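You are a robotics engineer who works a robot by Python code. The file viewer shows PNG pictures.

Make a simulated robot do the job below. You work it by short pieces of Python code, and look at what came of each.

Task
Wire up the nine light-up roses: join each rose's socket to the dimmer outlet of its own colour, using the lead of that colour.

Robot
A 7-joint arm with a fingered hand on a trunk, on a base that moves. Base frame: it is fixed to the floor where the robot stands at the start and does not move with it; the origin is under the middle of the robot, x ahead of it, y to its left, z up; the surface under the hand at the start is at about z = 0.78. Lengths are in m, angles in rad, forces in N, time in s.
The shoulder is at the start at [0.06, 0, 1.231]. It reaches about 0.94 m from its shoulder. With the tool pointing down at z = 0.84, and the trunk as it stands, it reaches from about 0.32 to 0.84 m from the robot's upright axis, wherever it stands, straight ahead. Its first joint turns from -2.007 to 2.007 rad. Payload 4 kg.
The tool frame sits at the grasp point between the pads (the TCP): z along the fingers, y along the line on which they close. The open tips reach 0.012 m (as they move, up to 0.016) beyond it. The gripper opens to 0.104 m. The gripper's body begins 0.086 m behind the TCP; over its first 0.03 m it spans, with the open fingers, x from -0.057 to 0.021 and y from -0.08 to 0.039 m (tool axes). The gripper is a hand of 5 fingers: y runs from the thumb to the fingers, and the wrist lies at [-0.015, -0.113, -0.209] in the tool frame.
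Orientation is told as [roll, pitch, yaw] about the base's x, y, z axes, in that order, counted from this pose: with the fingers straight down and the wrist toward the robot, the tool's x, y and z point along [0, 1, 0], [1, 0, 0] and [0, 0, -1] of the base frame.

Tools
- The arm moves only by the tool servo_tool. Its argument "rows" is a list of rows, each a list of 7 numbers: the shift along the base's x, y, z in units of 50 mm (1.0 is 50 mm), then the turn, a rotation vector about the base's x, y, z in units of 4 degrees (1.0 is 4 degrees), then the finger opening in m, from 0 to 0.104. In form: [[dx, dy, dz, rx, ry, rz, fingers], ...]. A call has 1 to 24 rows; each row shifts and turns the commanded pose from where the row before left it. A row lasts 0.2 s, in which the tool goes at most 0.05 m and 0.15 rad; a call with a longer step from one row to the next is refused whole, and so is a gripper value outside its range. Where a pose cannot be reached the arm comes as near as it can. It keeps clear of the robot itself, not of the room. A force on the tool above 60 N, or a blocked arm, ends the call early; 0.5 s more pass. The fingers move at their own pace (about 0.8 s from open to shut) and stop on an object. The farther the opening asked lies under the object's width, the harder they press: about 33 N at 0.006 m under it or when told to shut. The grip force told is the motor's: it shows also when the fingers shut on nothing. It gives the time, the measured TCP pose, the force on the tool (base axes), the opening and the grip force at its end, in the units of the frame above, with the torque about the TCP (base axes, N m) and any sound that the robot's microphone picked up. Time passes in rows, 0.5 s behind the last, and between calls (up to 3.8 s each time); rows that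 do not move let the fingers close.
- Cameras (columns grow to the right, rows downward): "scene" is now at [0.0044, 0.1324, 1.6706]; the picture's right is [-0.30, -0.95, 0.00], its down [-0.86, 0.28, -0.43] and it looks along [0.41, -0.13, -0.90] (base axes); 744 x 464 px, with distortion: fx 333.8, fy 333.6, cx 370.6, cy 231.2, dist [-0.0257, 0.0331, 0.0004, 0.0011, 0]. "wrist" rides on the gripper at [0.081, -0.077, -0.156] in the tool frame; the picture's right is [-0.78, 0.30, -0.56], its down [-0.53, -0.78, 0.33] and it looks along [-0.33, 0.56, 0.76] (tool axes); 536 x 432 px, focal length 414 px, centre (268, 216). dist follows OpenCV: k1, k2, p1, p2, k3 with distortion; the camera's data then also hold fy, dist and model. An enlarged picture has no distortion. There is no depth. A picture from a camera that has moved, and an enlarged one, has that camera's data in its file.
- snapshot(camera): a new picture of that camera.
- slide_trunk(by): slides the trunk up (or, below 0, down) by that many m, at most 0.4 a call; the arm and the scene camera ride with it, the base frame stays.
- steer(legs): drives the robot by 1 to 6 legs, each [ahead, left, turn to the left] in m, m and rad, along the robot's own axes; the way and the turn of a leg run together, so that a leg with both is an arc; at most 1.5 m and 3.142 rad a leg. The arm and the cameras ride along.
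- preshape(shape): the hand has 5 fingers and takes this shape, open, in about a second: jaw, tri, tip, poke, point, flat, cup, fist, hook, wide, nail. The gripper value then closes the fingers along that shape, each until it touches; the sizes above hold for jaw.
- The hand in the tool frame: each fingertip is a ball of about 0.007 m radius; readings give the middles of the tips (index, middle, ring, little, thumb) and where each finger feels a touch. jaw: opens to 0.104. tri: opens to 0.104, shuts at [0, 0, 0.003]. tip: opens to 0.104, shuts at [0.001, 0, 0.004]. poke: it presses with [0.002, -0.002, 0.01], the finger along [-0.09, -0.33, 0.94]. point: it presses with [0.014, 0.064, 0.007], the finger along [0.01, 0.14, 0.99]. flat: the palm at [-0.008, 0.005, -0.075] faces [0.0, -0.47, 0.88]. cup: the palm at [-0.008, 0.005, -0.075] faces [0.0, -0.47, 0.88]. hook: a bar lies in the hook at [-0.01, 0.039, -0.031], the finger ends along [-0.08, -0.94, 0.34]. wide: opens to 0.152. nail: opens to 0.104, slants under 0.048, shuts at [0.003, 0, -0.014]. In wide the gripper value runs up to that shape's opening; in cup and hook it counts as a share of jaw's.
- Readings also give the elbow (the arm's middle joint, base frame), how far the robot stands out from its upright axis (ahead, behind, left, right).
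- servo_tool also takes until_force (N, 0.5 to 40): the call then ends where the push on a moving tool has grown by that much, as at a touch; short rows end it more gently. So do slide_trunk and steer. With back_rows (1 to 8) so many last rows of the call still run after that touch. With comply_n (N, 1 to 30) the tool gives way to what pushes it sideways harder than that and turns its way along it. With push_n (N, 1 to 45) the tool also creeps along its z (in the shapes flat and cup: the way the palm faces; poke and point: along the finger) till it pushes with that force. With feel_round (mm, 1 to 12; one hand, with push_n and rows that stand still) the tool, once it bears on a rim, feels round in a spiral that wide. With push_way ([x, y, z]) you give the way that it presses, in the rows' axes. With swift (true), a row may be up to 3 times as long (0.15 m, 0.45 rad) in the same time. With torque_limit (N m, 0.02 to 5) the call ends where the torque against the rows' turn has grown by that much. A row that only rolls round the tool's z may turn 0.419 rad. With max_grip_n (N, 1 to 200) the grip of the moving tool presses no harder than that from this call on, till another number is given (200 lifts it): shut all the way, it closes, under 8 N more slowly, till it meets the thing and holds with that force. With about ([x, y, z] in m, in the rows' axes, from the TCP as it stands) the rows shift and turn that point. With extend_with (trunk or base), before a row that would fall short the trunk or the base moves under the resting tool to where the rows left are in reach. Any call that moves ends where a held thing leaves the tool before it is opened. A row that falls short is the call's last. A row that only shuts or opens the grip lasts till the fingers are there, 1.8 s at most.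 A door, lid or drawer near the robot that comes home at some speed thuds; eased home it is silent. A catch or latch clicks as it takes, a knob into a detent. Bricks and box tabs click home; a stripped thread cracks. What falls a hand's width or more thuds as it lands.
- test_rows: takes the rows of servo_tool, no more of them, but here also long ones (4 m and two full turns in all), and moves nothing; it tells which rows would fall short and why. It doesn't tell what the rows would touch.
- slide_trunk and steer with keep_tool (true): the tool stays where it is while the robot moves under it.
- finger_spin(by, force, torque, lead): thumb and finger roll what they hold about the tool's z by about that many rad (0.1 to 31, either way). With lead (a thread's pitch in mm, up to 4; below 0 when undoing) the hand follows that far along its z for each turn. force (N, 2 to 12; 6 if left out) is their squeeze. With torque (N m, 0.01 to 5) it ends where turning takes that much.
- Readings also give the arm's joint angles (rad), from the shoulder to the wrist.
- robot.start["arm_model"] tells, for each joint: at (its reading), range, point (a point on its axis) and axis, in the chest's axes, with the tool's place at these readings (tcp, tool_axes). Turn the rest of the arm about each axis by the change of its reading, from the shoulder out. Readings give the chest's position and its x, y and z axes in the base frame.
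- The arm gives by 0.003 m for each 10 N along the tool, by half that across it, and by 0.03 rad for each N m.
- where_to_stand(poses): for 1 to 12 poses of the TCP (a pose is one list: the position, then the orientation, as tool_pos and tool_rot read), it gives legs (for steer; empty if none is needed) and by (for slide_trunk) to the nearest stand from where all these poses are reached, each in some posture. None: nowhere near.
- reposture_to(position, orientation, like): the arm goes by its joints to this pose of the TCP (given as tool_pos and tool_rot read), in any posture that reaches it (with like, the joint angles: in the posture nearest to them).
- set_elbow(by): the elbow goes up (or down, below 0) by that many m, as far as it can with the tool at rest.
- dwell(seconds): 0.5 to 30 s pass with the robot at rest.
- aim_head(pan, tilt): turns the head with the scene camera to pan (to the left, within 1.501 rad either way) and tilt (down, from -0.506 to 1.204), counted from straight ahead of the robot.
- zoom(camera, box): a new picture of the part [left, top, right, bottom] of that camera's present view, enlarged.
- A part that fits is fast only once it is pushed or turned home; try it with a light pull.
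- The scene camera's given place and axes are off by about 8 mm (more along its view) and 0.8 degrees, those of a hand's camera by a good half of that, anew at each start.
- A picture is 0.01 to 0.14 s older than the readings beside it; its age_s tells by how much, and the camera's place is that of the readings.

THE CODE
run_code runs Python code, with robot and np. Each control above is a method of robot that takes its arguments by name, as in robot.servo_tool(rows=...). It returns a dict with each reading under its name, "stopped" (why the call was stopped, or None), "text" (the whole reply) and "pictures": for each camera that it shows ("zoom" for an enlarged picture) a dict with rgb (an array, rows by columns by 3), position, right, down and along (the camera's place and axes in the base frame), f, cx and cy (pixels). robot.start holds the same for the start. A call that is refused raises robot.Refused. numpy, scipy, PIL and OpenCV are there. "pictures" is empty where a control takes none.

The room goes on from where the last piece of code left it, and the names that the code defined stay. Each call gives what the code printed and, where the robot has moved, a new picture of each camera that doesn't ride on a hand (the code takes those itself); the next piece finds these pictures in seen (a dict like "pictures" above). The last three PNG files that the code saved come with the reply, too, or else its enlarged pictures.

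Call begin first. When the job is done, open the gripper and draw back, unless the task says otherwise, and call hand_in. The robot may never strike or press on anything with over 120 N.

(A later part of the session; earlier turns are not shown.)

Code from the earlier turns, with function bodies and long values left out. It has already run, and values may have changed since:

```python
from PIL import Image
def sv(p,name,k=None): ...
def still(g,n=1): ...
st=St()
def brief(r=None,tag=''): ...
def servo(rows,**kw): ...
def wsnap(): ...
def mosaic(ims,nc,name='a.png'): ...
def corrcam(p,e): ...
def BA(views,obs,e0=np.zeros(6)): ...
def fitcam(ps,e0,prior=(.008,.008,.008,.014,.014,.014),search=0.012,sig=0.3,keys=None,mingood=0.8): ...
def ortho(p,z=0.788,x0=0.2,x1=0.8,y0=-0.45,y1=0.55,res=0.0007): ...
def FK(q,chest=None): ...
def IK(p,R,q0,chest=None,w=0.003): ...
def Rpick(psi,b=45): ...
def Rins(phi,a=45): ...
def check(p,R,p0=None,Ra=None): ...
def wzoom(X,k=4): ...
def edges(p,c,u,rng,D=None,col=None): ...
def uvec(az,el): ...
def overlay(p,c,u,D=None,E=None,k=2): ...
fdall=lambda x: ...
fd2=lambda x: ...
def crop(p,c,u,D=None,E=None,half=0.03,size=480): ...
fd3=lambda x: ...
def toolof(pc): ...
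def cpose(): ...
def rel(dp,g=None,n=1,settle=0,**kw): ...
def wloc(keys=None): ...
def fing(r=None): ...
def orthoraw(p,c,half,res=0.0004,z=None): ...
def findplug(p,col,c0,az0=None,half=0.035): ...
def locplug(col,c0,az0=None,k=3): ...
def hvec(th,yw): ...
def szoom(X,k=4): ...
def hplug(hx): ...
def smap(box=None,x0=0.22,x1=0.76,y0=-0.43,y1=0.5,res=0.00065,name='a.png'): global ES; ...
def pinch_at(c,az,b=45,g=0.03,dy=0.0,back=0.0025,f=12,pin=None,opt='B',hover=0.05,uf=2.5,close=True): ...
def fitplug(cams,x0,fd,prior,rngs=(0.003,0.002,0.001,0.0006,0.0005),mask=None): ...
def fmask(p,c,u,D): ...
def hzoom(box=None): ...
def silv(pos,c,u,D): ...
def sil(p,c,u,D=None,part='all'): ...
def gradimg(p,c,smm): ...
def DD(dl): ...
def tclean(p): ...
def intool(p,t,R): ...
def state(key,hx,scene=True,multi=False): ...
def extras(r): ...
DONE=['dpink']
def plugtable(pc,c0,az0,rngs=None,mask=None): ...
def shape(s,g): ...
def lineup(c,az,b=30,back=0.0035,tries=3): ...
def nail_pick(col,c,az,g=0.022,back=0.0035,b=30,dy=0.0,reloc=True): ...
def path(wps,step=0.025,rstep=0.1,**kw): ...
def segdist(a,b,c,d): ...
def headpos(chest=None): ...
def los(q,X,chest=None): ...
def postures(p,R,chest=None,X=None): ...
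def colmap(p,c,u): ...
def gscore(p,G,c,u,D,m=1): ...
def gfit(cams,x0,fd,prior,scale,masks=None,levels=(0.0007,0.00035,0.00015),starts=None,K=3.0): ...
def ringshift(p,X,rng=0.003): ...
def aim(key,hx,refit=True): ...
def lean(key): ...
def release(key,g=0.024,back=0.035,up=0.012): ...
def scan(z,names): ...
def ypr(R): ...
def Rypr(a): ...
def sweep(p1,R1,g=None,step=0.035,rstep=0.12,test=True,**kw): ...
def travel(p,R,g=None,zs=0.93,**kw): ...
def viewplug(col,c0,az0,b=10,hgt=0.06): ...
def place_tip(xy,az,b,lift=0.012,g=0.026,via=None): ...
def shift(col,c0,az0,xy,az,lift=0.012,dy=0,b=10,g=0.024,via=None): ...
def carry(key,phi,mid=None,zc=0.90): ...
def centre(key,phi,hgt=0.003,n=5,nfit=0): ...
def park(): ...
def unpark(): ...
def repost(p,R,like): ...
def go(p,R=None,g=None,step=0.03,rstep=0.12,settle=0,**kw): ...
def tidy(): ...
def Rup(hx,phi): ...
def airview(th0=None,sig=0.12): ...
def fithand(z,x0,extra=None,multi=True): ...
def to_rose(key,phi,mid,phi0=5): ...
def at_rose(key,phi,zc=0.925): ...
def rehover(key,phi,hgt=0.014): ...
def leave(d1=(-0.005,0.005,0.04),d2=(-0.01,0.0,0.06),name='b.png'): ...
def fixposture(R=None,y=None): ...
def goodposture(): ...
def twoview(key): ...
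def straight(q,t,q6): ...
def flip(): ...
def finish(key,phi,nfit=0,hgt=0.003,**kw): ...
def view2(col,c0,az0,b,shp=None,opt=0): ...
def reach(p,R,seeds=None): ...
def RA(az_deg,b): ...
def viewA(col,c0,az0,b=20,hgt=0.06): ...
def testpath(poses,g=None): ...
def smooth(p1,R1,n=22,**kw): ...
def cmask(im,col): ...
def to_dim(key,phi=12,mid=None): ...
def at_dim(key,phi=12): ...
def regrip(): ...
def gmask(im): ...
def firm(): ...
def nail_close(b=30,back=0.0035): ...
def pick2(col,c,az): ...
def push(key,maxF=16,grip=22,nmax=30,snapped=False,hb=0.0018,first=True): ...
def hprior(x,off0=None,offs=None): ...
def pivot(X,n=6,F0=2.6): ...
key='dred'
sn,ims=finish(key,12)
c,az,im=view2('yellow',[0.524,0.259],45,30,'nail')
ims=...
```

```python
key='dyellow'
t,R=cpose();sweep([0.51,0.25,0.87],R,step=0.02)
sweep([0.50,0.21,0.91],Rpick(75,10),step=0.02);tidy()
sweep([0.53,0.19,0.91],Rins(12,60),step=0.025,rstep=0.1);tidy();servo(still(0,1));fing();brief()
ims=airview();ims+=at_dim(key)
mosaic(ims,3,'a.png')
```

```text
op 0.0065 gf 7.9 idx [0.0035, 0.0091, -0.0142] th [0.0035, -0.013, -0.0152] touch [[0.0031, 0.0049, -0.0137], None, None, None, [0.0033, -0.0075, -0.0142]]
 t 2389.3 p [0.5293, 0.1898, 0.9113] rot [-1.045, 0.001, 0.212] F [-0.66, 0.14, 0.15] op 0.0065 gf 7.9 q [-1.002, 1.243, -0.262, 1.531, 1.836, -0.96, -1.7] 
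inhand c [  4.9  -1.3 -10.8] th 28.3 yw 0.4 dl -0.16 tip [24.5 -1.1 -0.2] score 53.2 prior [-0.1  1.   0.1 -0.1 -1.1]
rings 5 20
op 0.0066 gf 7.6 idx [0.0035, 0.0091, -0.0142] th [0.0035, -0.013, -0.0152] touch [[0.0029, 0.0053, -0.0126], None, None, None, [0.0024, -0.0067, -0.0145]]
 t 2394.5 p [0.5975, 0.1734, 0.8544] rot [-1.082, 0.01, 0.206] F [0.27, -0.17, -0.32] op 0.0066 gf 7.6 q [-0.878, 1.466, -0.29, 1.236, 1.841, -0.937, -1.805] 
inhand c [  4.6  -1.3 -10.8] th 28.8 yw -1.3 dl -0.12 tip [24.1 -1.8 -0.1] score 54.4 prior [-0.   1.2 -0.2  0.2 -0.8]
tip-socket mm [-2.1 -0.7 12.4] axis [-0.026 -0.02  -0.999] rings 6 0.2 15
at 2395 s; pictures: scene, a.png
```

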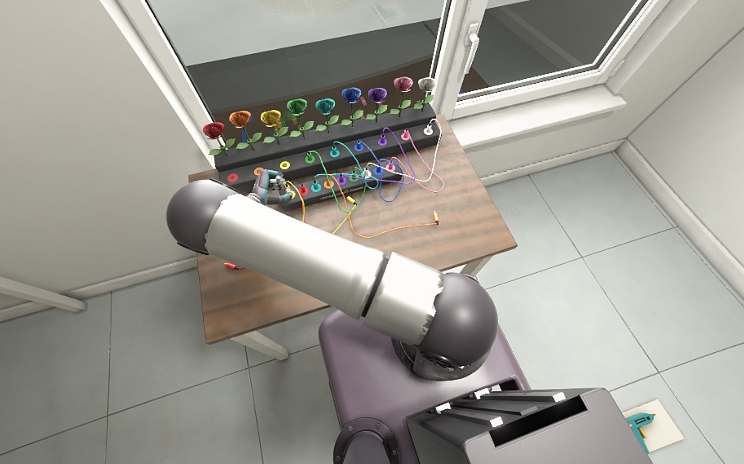

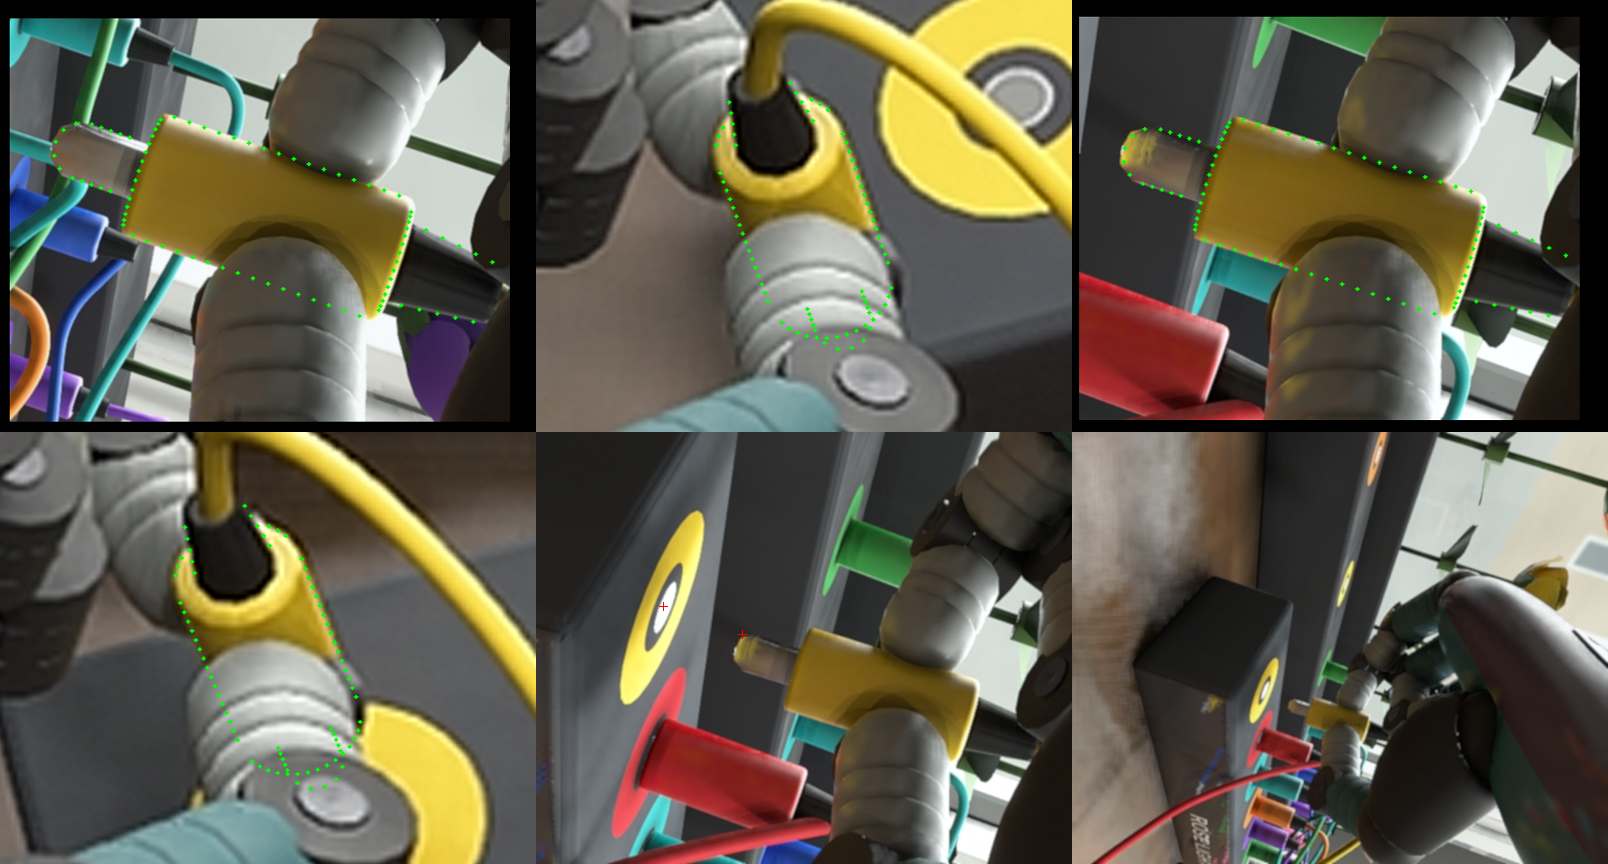

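```python
sn,ims=finish(key,12);print(sn,DONE);brief()
mosaic(ims,3,'a.png')
```

```text
tip-socket mm [-2.6 -0.1 12.5] axis [-0.029 -0.022 -0.999] ringshift mm [0.6 0.5] q 0.46
tip-socket mm [-1.1  0.7  3.9] axis [-0.003  0.    -1.   ] ringshift mm [ 0.6 -0.4] q 0.47
tip-socket mm [ 0.2 -0.1  3.7] axis [-0.     0.002 -1.   ] ringshift mm [ 1.2 -0.7] q 0.46
-2.2:(0.3 -0.6 -0.8 g8) -2.5:(0.4 0.4 0.0 g8) -3.4:(-0.0 0.0 0.0 g8) -4.1:(0.2 0.2 0.7 g8) -5.7:(0.3 0.4 1.8 g8) -6.2:(0.5 0.2 2.1 g9) -6.9:(0.6 -0.0 3.6 g8) -7.1:(0.1 0.6 4.1 g14) -8.3:(-0.3 1.0 5.7 g14) -8.7:(-0.5 1.0 7.5 g22) -8.6:(-0.4 0.1 7.0 g22) -9.5:(-0.8 0.7 8.9 g22) -10.0:(-1.7 0.1 9.3 g22) -11.9:(-0.7 -0.6 11.0 g22) -13.6:(-1.1 0.4 8.9 g22) -13.2:(-1.2 -0.3 8.7 g22)*snap -13.6:(-1.2 -1.3 10.1 g22) -13.6:(-1.5 -1.5 10.7 g22) -14.8:(-1.8 -1.4 12.9 g22)
op 0.0056 gf 21.9 idx [0.0035, 0.0091, -0.0142] th [0.0023, -0.0121, -0.0156] touch [[0.003, 0.0034, -0.0099], None, None, None, [0.0043, -0.0067, -0.0114]]
pull [6.84, 4.24, 4.01, 2.43, 1.59, -2.15]
withdrawn None None
True ['dpink', 'rpink', 'dblue', 'dwhite', 'rwhite', 'rblue', 'dgreen', 'rpurple', 'dpurple', 'dorange', 'dteal', 'rteal', 'rgreen', 'dred', 'dyellow']
 t 2419.6 p [0.5919, 0.2063, 0.8454] rot [-1.064, -0.022, 0.214] F [0.9, -0.5, 0.5] op 0.0251 gf 0.0 q [-0.908, 1.503, -0.26, 1.155, 1.869, -0.99, -1.806]
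at 2420 s; pictures: scene, a.png
```

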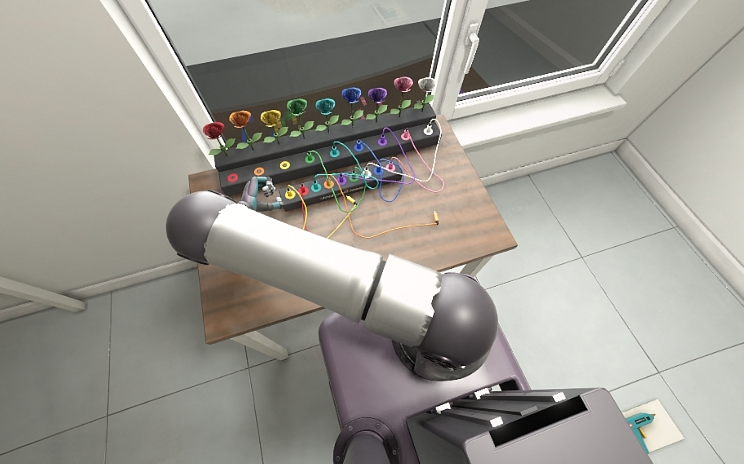

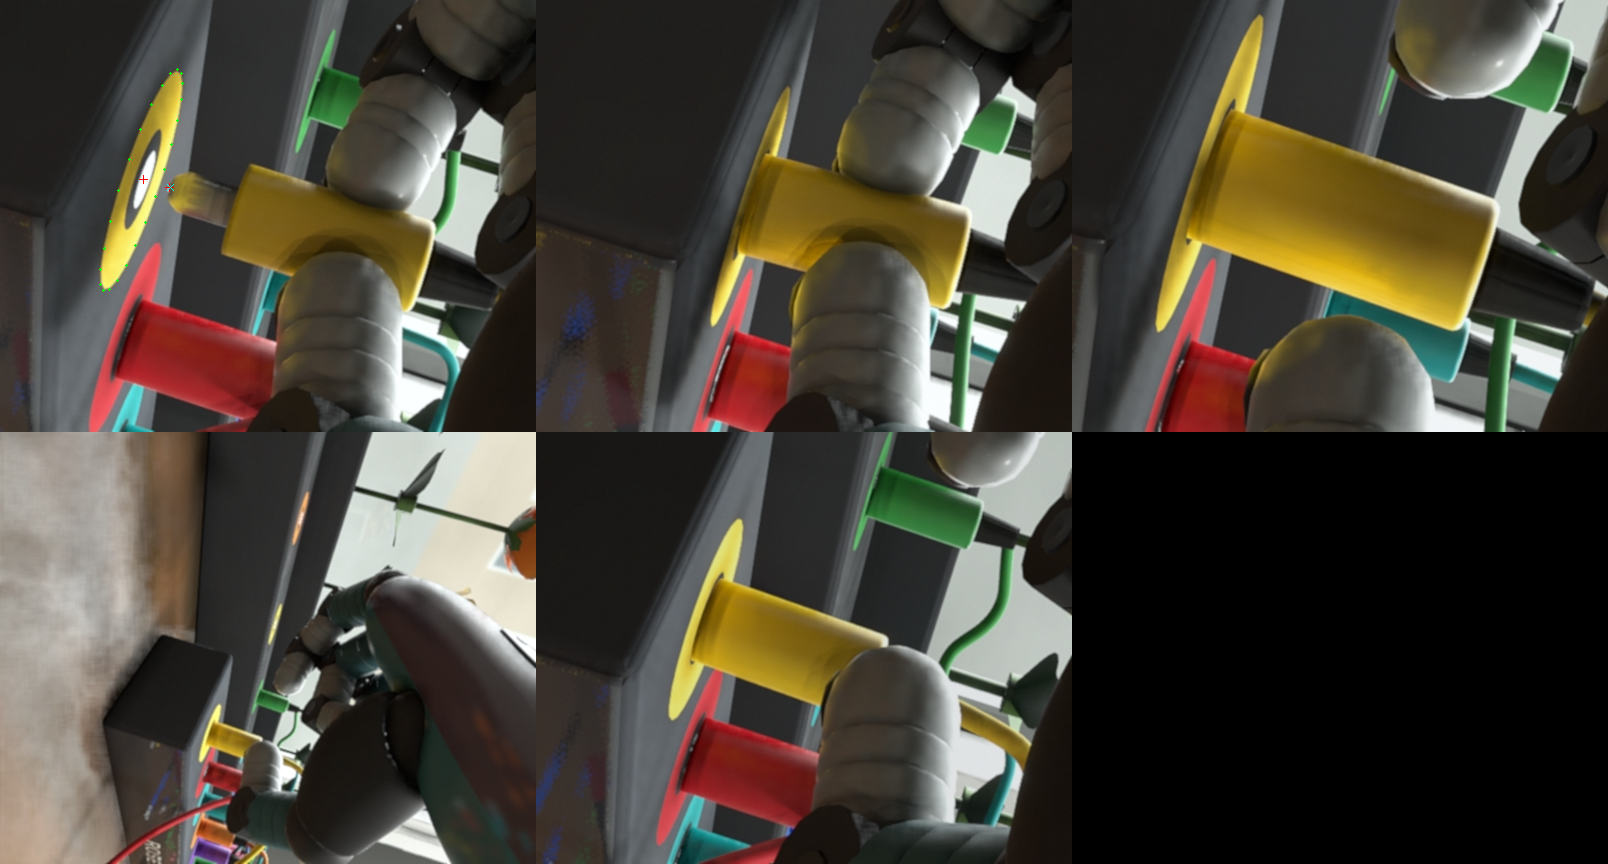

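```python
if leave(): 
    sweep([0.5,0.16,1.0],Rins(0,20));goodposture()
    park(); smap();brief();sv(szoom([0.50,0.07,0.80],5),'c.png',1.8)
```

```text
None None
None None
 t 2435.5 p [0.2189, -0.4506, 0.9962] rot [-0.001, 0.0, -0.698] F [0.14, -0.39, 0.09] op 0.0252 gf 0.1 q [1.625, 0.677, 0.26, 1.95, 1.412, 0.271, -2.101]
at 2436 s; pictures: scene, b.png, a.png, c.png
```

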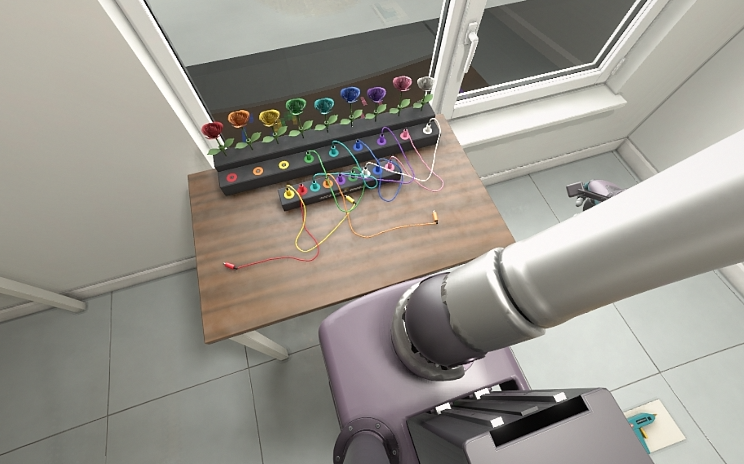

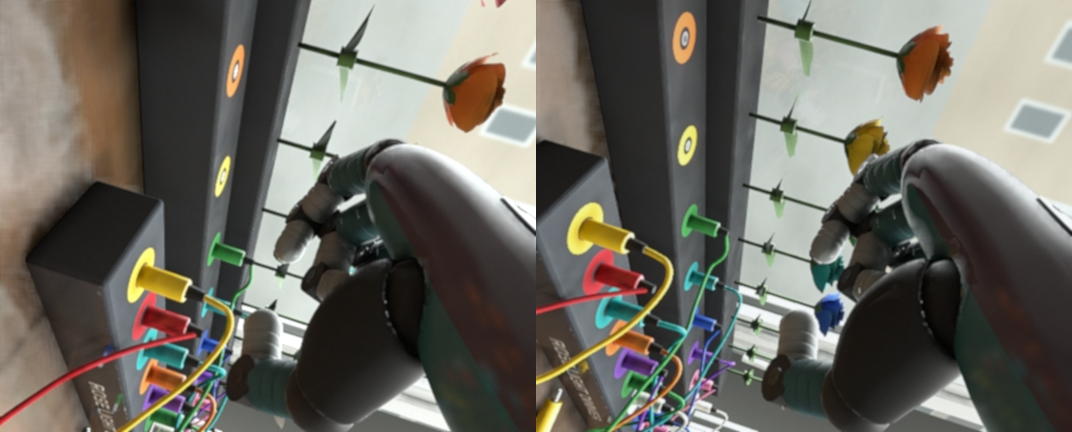

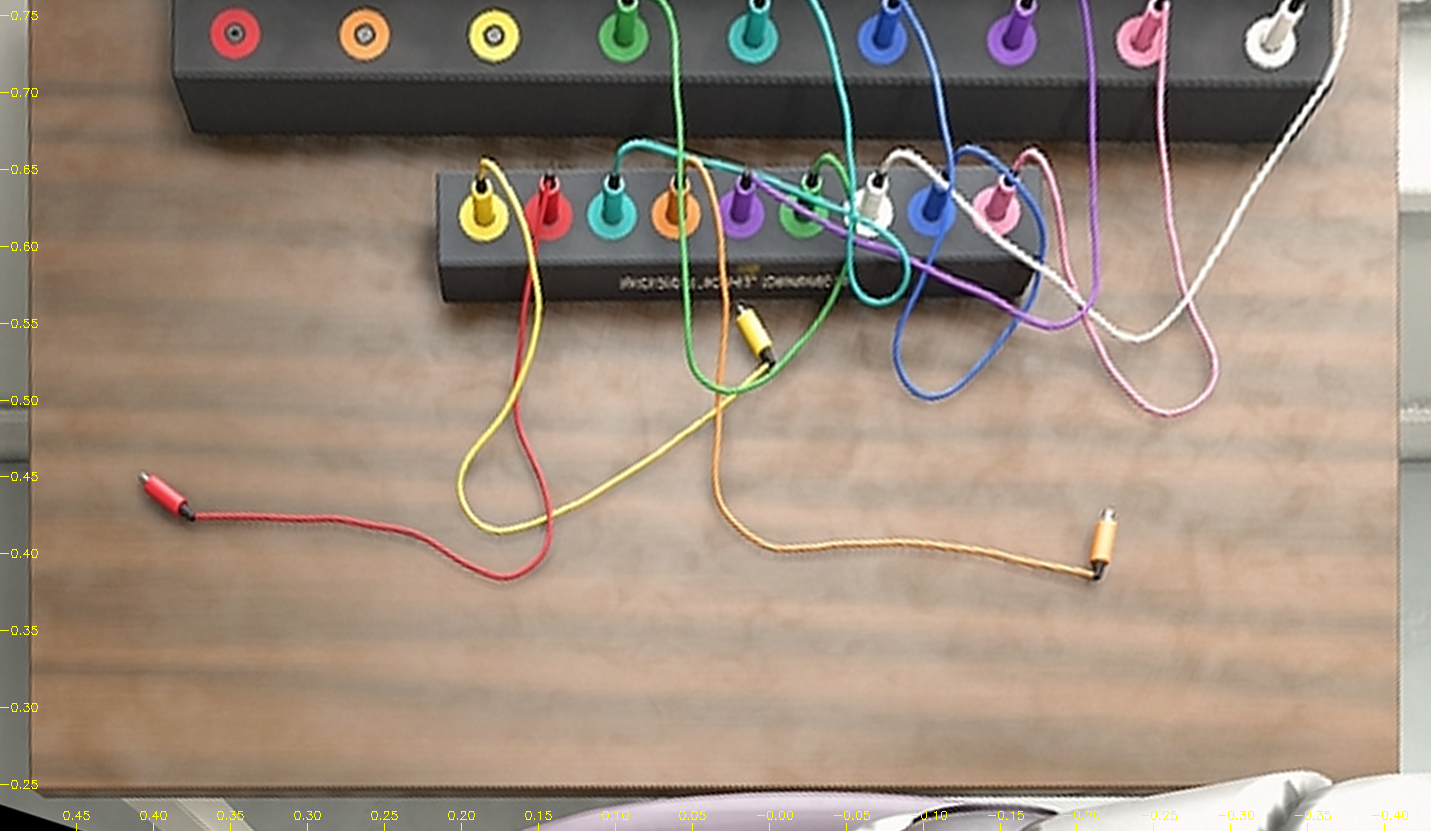

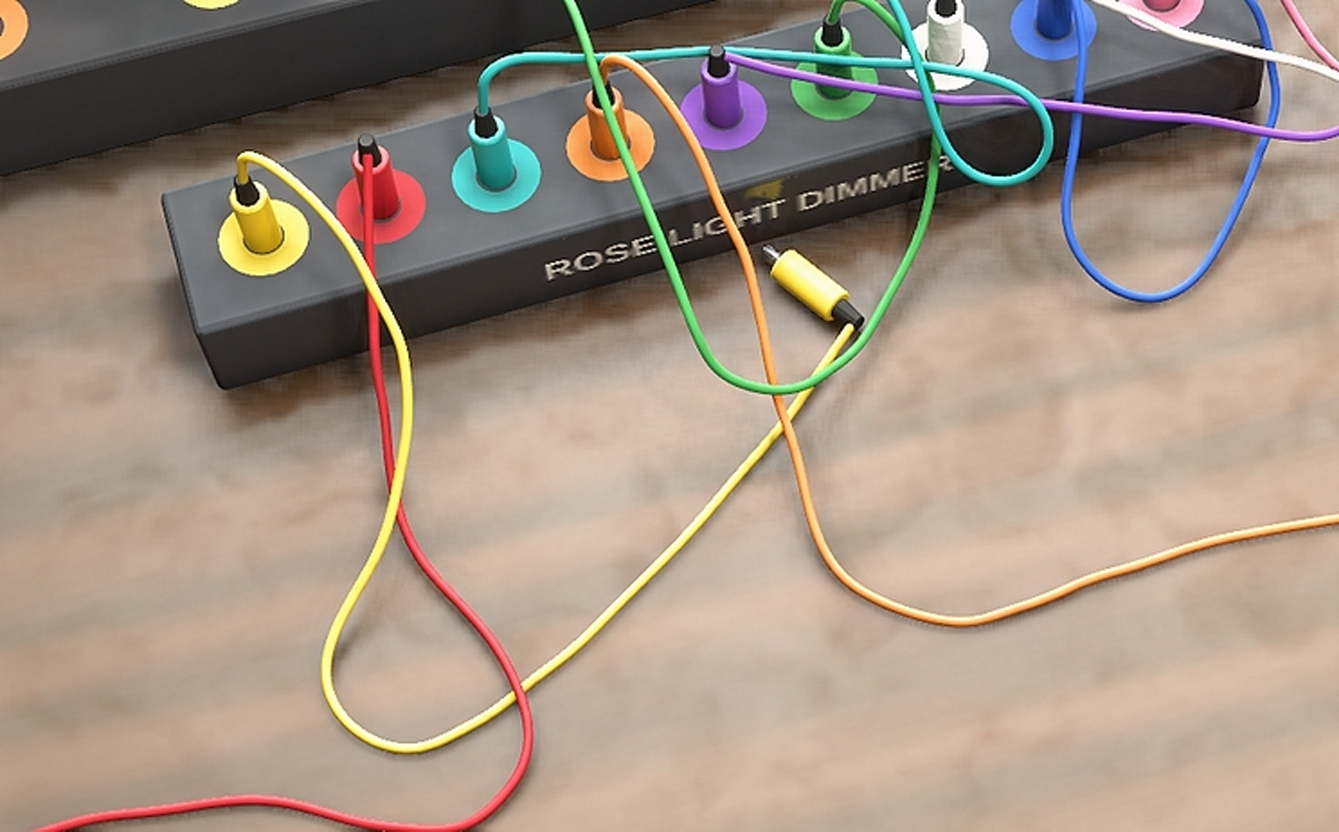

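```python
unpark();goodposture();shape('tip',0.0);servo(still(0,1),max_grip_n=4)
Rh=Rpick(10,0)
sweep([0.47,0.09,0.97],Rh);goodposture();tidy()
sweep([0.492,0.094,0.83],Rh,step=0.02);servo(still(0,1));brief()
print(testpath([([0.492,0.094,0.792],Rh),([0.33,0.075,0.792],Rh)])[:250])
p,e,ks,rm=wloc();im=ortho(corrcam(p,e),0.783,0.42,0.58,-0.04,0.2,0.0004)
Image.fromarray(im).save('a.png');sv(p,'b.png',1.5)
```

```text
t 2443.4 p [0.4404, -0.1986, 1.0205] rot [-0.006, 0.006, -0.527] F [-0.3, -0.8, 0.5] op 0.0252 gf 0.0 q [0.449, 0.471, -0.065, 2.208, -0.035, -0.178, 0.065] 
 t 2460.8 p [0.4399, 0.0917, 1.0201] rot [0.001, -0.006, -1.402] F [-0.3, -0.1, 0.8] op 0.0 gf 3.9 q [-0.349, 0.623, 0.216, 1.93, 2.288, -1.075, -0.592] 
elbow up [-0.349, 0.623, 0.216, 1.93, 2.288, -1.075, -0.592] -> [-0.349, 0.623, 0.216, 1.93, 2.288, -1.073, -0.592]
 t 2465.1 p [0.4909, 0.0926, 0.8287] rot [0.0, 0.002, -1.392] F [0.6, 0.34, -0.28] op 0.0 gf 3.7 q [-0.379, 1.175, 0.112, 1.618, 2.1, -0.874, -0.412] 
every row is in reach
fingertips at the last pose, as now bent (base frame): [[0.332, 0.071, 0.788], [0.321, 0.077, 0.845], [0.304, 0.076, 0.852], [0.293, 0.076, 0.858], [0.328, 0.081, 0.788]]
at 2465 s; pictures: scene, a.png, b.png
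```

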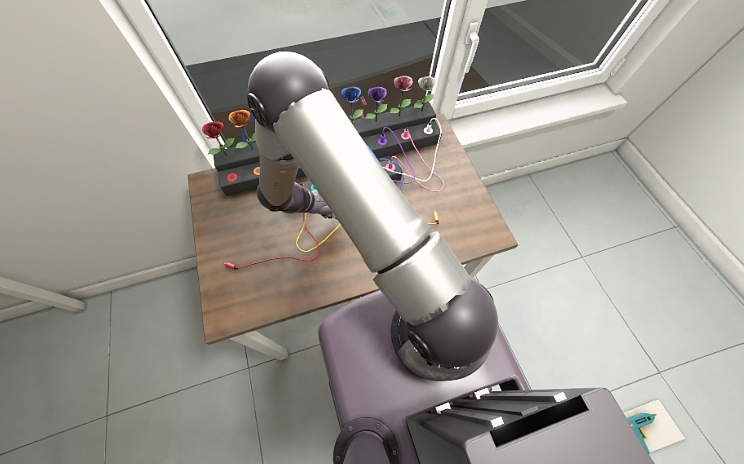

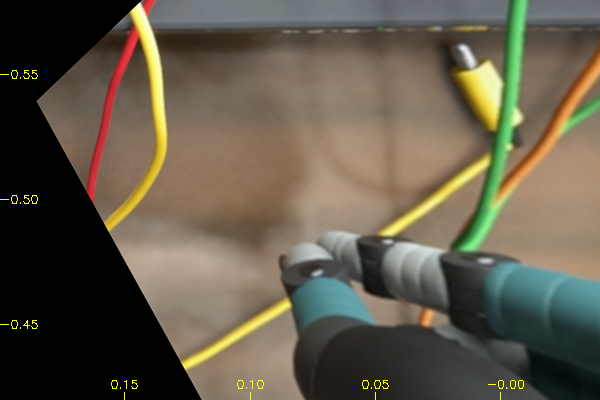

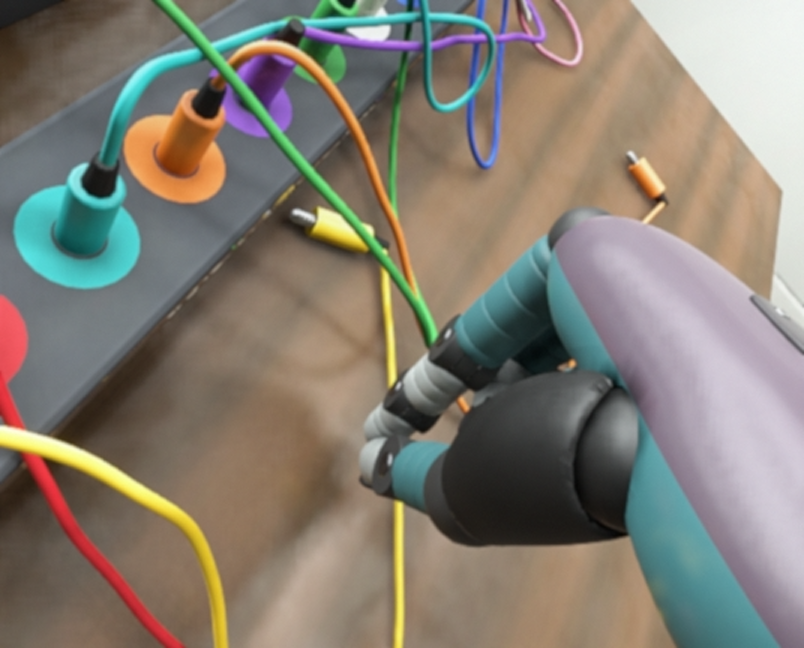

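```python
rel([0,0,-0.028],n=4,until_force=3);r=rel([0,0,-0.016],n=8,until_force=2.0);servo(still(0,2));brief()
ims=[wsnap()[0]['rgb']]
for k in range(2):
    r=rel([-0.055,-0.004,0],n=8,until_force=5);servo(still(0,2));brief();ims.append(wsnap()[0]['rgb'])
    if r['stopped']: break
mosaic(ims,3,'a.png')
```

```text
t 2471.5 p [0.4895, 0.0944, 0.7932] rot [0.0, 0.002, -1.392] F [-0.06, 0.01, 0.71] op 0.0 gf 3.9 q [-0.389, 1.271, 0.105, 1.56, 2.073, -0.852, -0.372] 
 t 2474.9 p [0.4365, 0.0892, 0.7933] rot [0.0, 0.002, -1.392] F [-0.08, -0.31, 0.24] op 0.0 gf 4.1 q [-0.447, 1.234, 0.089, 1.733, 2.014, -0.785, -0.201] 
 t 2478.3 p [0.3805, 0.0853, 0.7934] rot [0.0, 0.002, -1.392] F [0.66, 0.2, 1.59] op 0.0 gf 4.1 q [-0.538, 1.218, 0.058, 1.883, 1.969, -0.709, -0.024]
at 2478 s; pictures: scene, a.png
```

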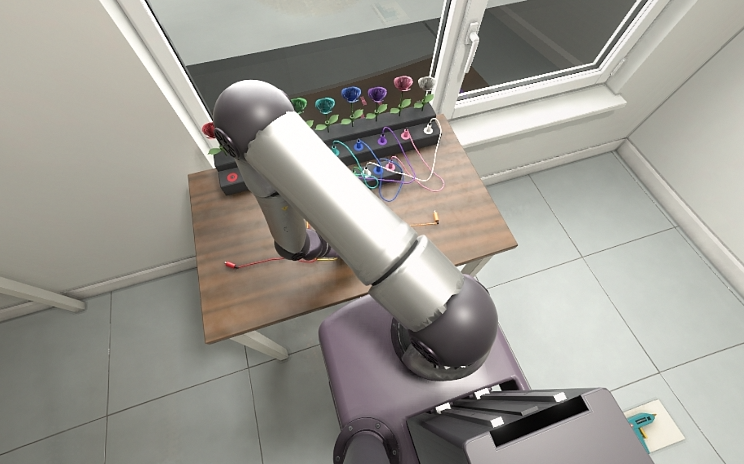

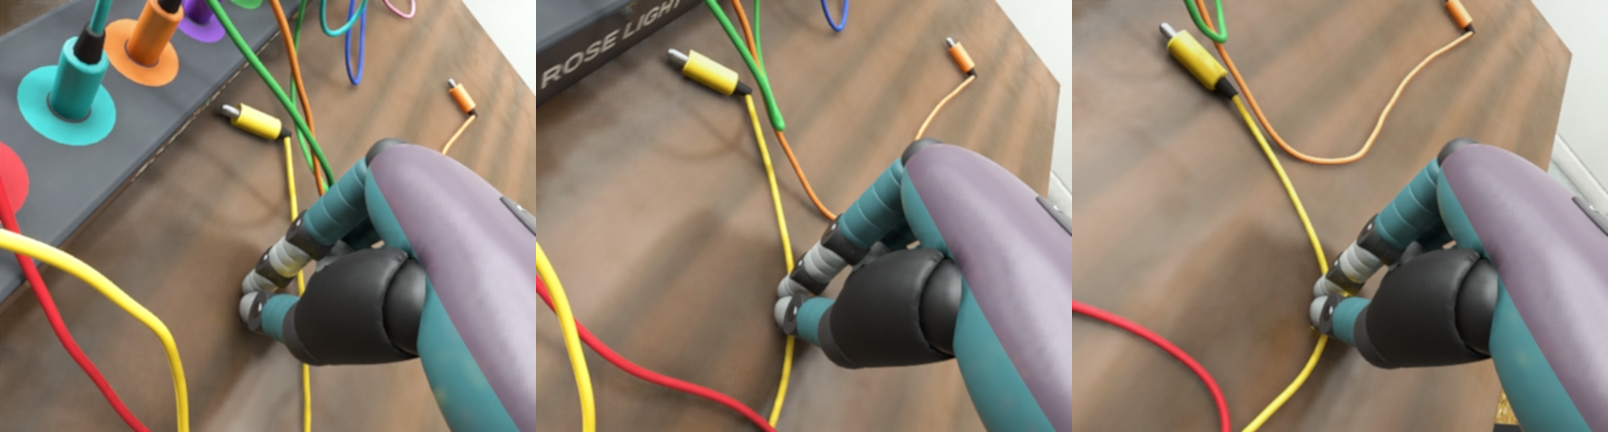

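```python
print(testpath([([0.31,0.105,0.7934],Rh)])[:200])
r=rel([-0.07,0.02,0],n=10,until_force=5);servo(still(0,2));brief();i0=wsnap()[0]['rgb']
rel([0.012,0,0.003],n=2);rel([0.01,0,0.05],n=4);i1=wsnap()[0]['rgb']
mosaic([i0,i1],2,'b.png')
sweep([0.40,0.1,0.97],Rh);park();smap()
```

```text
every row is in reach
fingertips at the last pose, as now bent (base frame): [[0.312, 0.102, 0.788], [0.302, 0.106, 0.846], [0.284, 0.106, 0.853], [0.272, 0.105, 0.858], [0.308, 0.112, 0.787]]
 t 2484.1 p [0.3116, 0.1035, 0.7937] rot [0.0, 0.002, -1.392] F [0.99, 0.07, 1.91] op 0.0 gf 4.0 q [-0.668, 1.223, 0.105, 2.0, 1.953, -0.696, 0.188]
at 2499 s; pictures: scene, b.png, a.png
```

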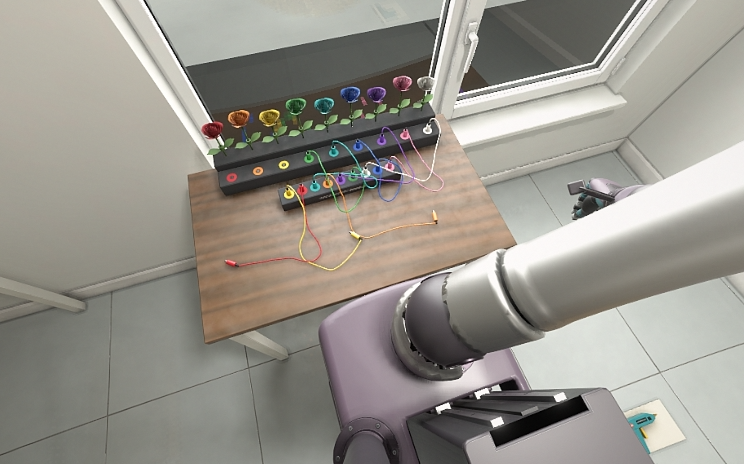

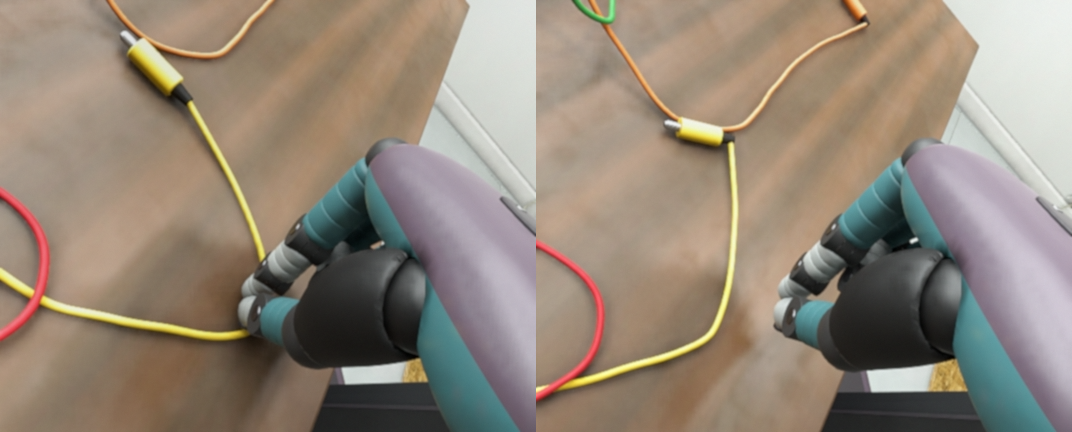

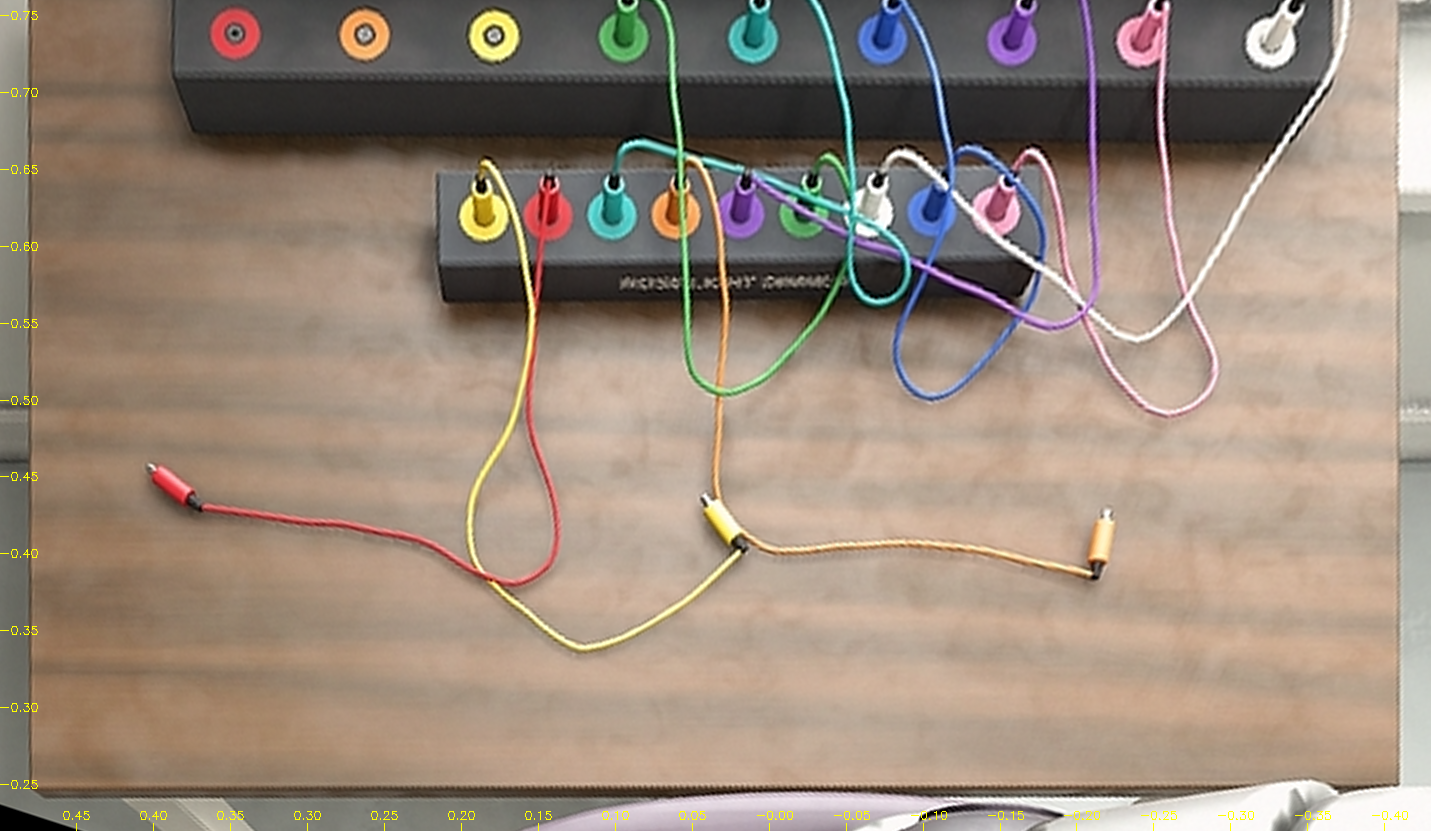

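```python
unpark();goodposture()
c,az,im=view2('yellow',[0.42,0.032],35,10,'tip')
for xy,hd in (([0.365,-0.02],-25),([0.365,-0.02],-5),([0.37,0.0],10),([0.36,0.04],0)):
    print(xy,hd,testpath([(np.r_[xy,0.84],Rpick(hd,30)),(np.r_[xy,0.776],Rpick(hd,30))])[:170])
mosaic([im,wsnap()[0]['rgb']],2,'a.png')
```

```text
t 2509.9 p [0.442, -0.1975, 1.0196] rot [-0.003, 0.003, -0.534] F [-0.5, 1.2, -0.5] op 0.0 gf 4.5 q [0.429, 0.471, -0.087, 2.21, -0.068, -0.182, 0.112] 
plug yellow [0.4185 0.0307 0.7876] az 37.7 inl 51.0 seed [0.4192 0.0294] 37.6 area 299 rings 0
 t 2515.4 p [0.3953, 0.0316, 0.8475] rot [0.176, 0.003, -0.963] F [-0.15, 0.37, 0.57] op 0.0396 gf 0.1 q [-0.44, 1.082, -0.044, 2.239, 0.935, -0.723, 0.567] 
[0.365, -0.02] -25 every row is in reach
fingertips at the last pose, as now bent (base frame): [[0.356, -0.046, 0.772], [0.34, -0.004, 0.812], [0.324, 0.006, 0.811], [0.313, 0.013, 0.812],
[0.365, -0.02] -5 every row is in reach
fingertips at the last pose, as now bent (base frame): [[0.365, -0.048, 0.772], [0.336, -0.014, 0.812], [0.317, -0.01, 0.811], [0.304, -0.008, 0.811
[0.37, 0.0] 10 every row is in reach
fingertips at the last pose, as now bent (base frame): [[0.377, -0.027, 0.772], [0.34, -0.002, 0.812], [0.321, -0.002, 0.811], [0.308, -0.004, 0.811
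[0.36, 0.04] 0 every row is in reach
fingertips at the last pose, as now bent (base frame): [[0.363, 0.012, 0.772], [0.33, 0.043, 0.812], [0.311, 0.046, 0.811], [0.298, 0.047, 0.811], [
at 2515 s; pictures: scene, a.png
```

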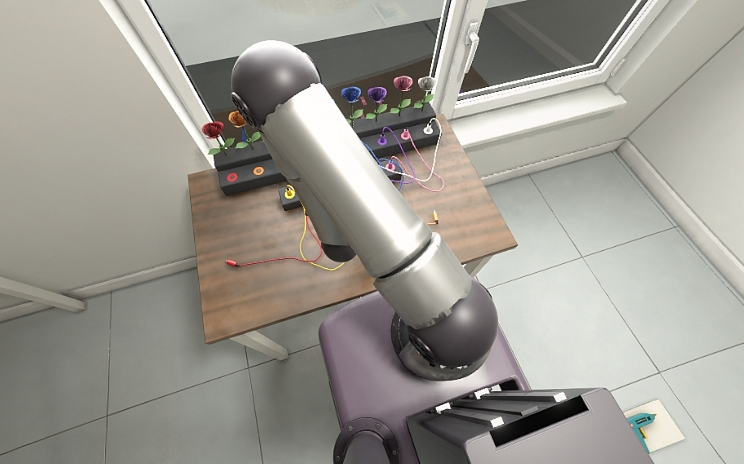

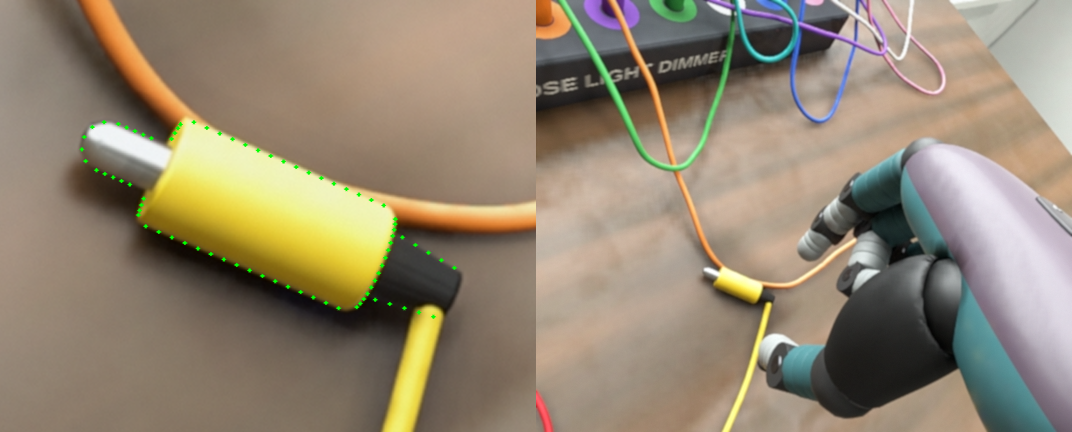

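```python
ok=pinch_at(c,az,b=10,g=0.026,hover=0.03,f=7,back=0.0)
i1=hzoom()['rgb'];print(ok)
if ok and st.r.get('touch'):
    ok=place_tip([0.362,-0.005],np.radians(-8),10,lift=0.012);brief()
    i2=wsnap()[0]['rgb']
    c,az,im2=view2('yellow',[0.362,-0.008],-8,30,'nail')
    mosaic([i1,i2,im2,wsnap()[0]['rgb']],2,'a.png')
else: mosaic([i1,wsnap()[0]['rgb']],2,'a.png')
```

```text
down at [0.259  2.1306 0.6523] []
op 0.0256 gf 0.0 idx [0.0005, 0.0199, 0.0039] th [-0.0008, -0.021, 0.0031] touch [None, None, None, None, [-0.0058, -0.0231, 0.0127]]
op 0.0046 gf 6.8 idx [0.0014, 0.0099, 0.0038] th [-0.0005, -0.0107, 0.003] touch [[0.0007, 0.0057, 0.0049], None, None, None, [0.0004, -0.0071, 0.0046]]
True
op 0.0037 gf 6.3 idx [0.0008, 0.0101, 0.0049] th [-0.0005, -0.0107, 0.003] touch [[-0.0002, 0.0068, 0.0064], None, None, None, [0.0, -0.0064, 0.0048]]
 t 2530.3 p [0.3621, -0.0053, 0.8326] rot [0.175, 0.002, -1.711] F [0.2, 0.1, -1.2] op 0.0241 gf 0.1 q [-0.311, 1.115, 0.086, 2.101, 1.726, -0.723, 0.428] 
plug yellow [ 0.3607 -0.0043  0.7876] az -3.0 inl 37.1 seed [ 0.3609 -0.0048] -3.1 area 339 rings 0
 t 2535.2 p [0.3435, 0.0073, 0.8488] rot [0.523, -0.001, -1.712] F [-0.47, 0.28, 0.27] op 0.0405 gf 0.0 q [-0.574, 1.204, 0.052, 2.229, 1.454, -0.852, 1.164]
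at 2535 s; pictures: scene, a.png
```

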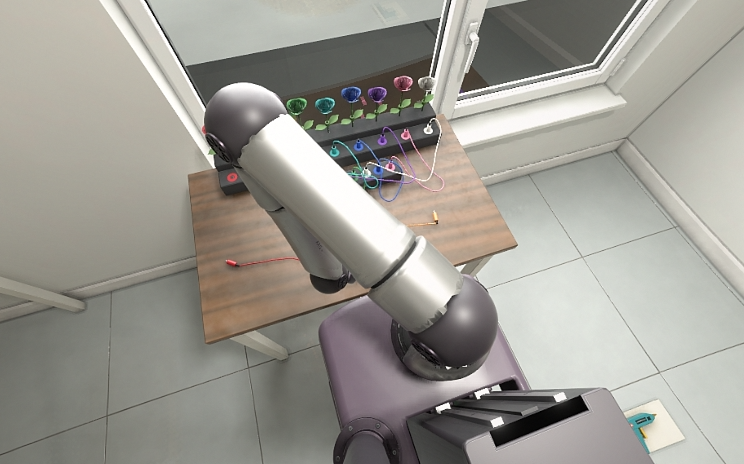

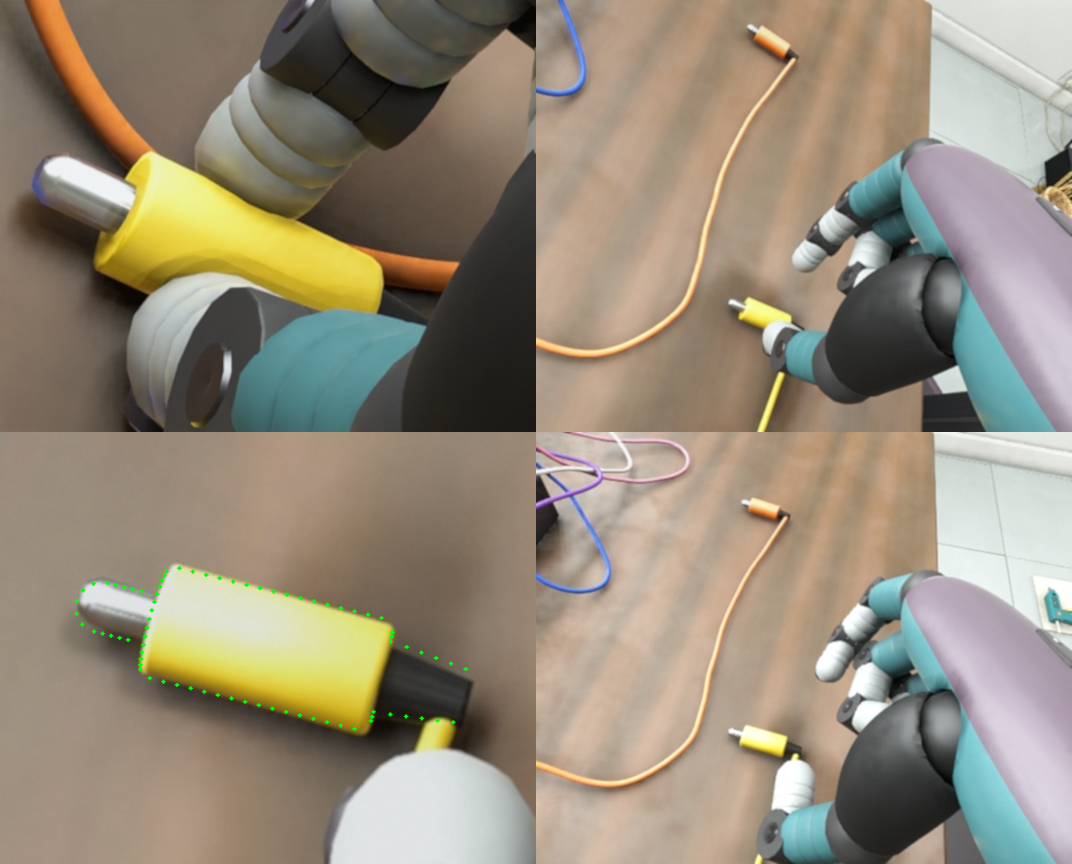

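```python
ok,ims=pick2('yellow',c,az-np.radians(1.5))
mosaic(ims+[wsnap()[0]['rgb']],3,'a.png')
```

```text
down at [-0.6625 -0.421   0.2954] []
op 0.0213 gf 0.1 idx [0.0032, 0.018, -0.0126] th [0.0029, -0.0198, -0.0161] touch None
lineup: along -0.3 left 0.4 yaw -0.7 score 66.2
op 0.0063 gf 7.8 idx [0.0035, 0.0081, -0.0144] th [0.0032, -0.0135, -0.0147] touch [[0.0028, 0.0035, -0.0131], None, None, None, [0.0014, -0.0074, -0.0147]]
inhand c [  4.   -1.5 -11.7] th 29.7 yw -2.5 dl 0.08 tip [23.3 -2.5 -0.7] score 42.1 prior [ 0.9 -0.3 -0.4 -0.3  0.5]
True
 t 2545.5 p [0.3639, -0.007, 0.7961] rot [0.522, -0.001, -1.649] F [0.0, -0.6, -0.1] op 0.0063 gf 7.8 q [-0.546, 1.374, -0.007, 2.114, 1.285, -0.843, 1.232]
at 2546 s; pictures: scene, a.png
```

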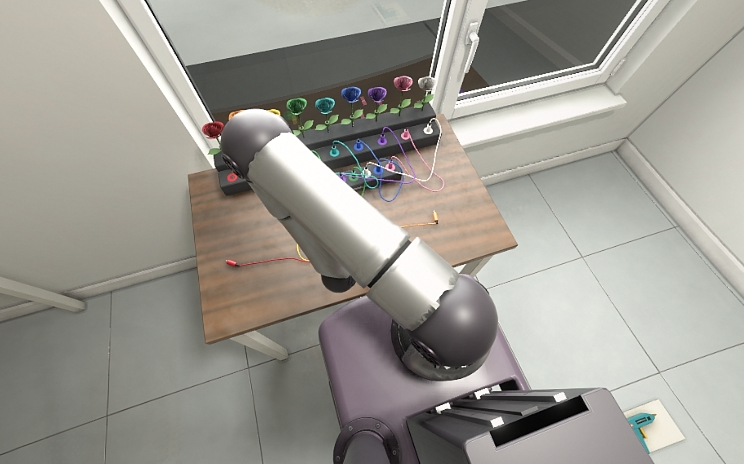

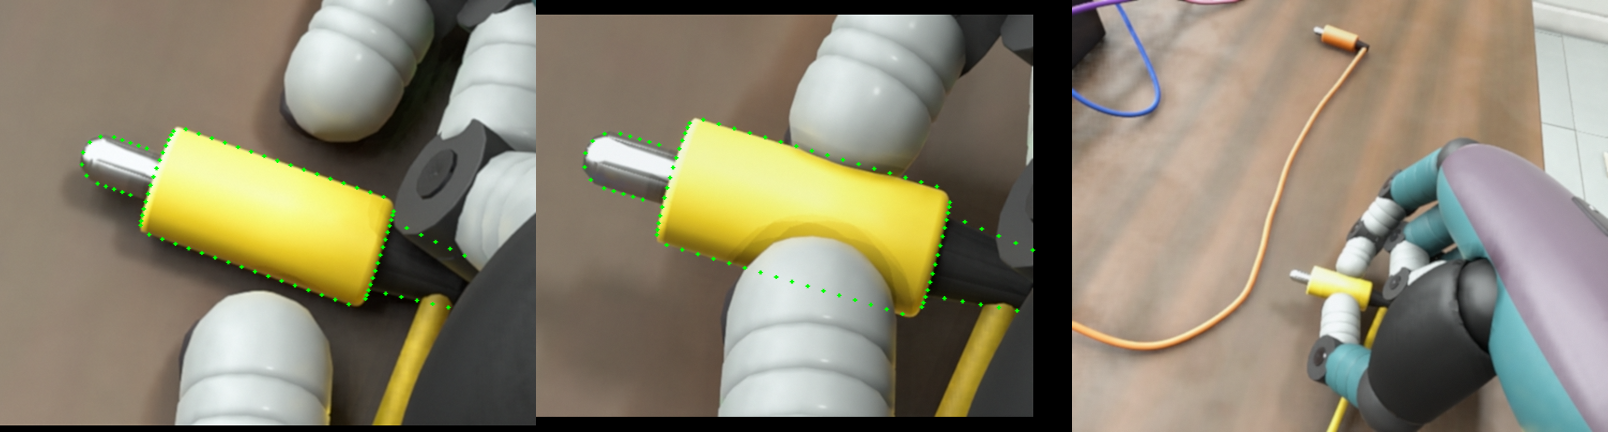

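```python
key='ryellow'
t,R=cpose();sweep([0.38,0.01,0.88],Rpick(10,30),step=0.02)
sweep([0.44,0.09,0.96],Rpick(75,10),step=0.02);tidy();brief()
sweep([0.53,0.15,0.96],Rins(10,60),step=0.02,rstep=0.1);tidy();servo(still(0,1));fing();brief()
ims=airview()
mosaic(ims+[wsnap()[0]['rgb']],3,'a.png');sv(szoom([0.52,0.16,0.85],3),'b.png',1.5)
```

```text
t 2549.8 p [0.44, 0.0887, 0.9585] rot [0.175, -0.001, -0.263] F [0.0, 0.6, 0.1] op 0.0057 gf 7.6 q [-0.531, 0.681, -0.29, 2.339, 0.136, -0.483, 0.545] 
elbow up [-1.555, 1.646, -1.182, 1.67, 0.286, 0.483, 0.379] -> [-1.494, 1.597, -1.056, 1.635, -0.017, 0.466, 0.651]
op 0.0053 gf 8.4 idx [0.0044, 0.0092, -0.0131] th [0.0033, -0.0129, -0.0155] touch [[0.0034, 0.0042, -0.0113], None, None, None, [0.0025, -0.007, -0.0119]]
 t 2555.7 p [0.5294, 0.1504, 0.9577] rot [-1.045, 0.005, 0.177] F [0.21, -0.47, -0.11] op 0.0053 gf 8.4 q [-1.494, 1.597, -1.056, 1.635, -0.017, 0.466, 0.651] 
inhand c [  3.7  -2.  -10. ] th 28.4 yw -2.8 dl -0.15 tip [23.2 -3.1  0.5] score 51.9 prior [-1.1  3.  -0.5 -0.2 -1. ]
rings 8 13
at 2556 s; pictures: scene, a.png, b.png
```

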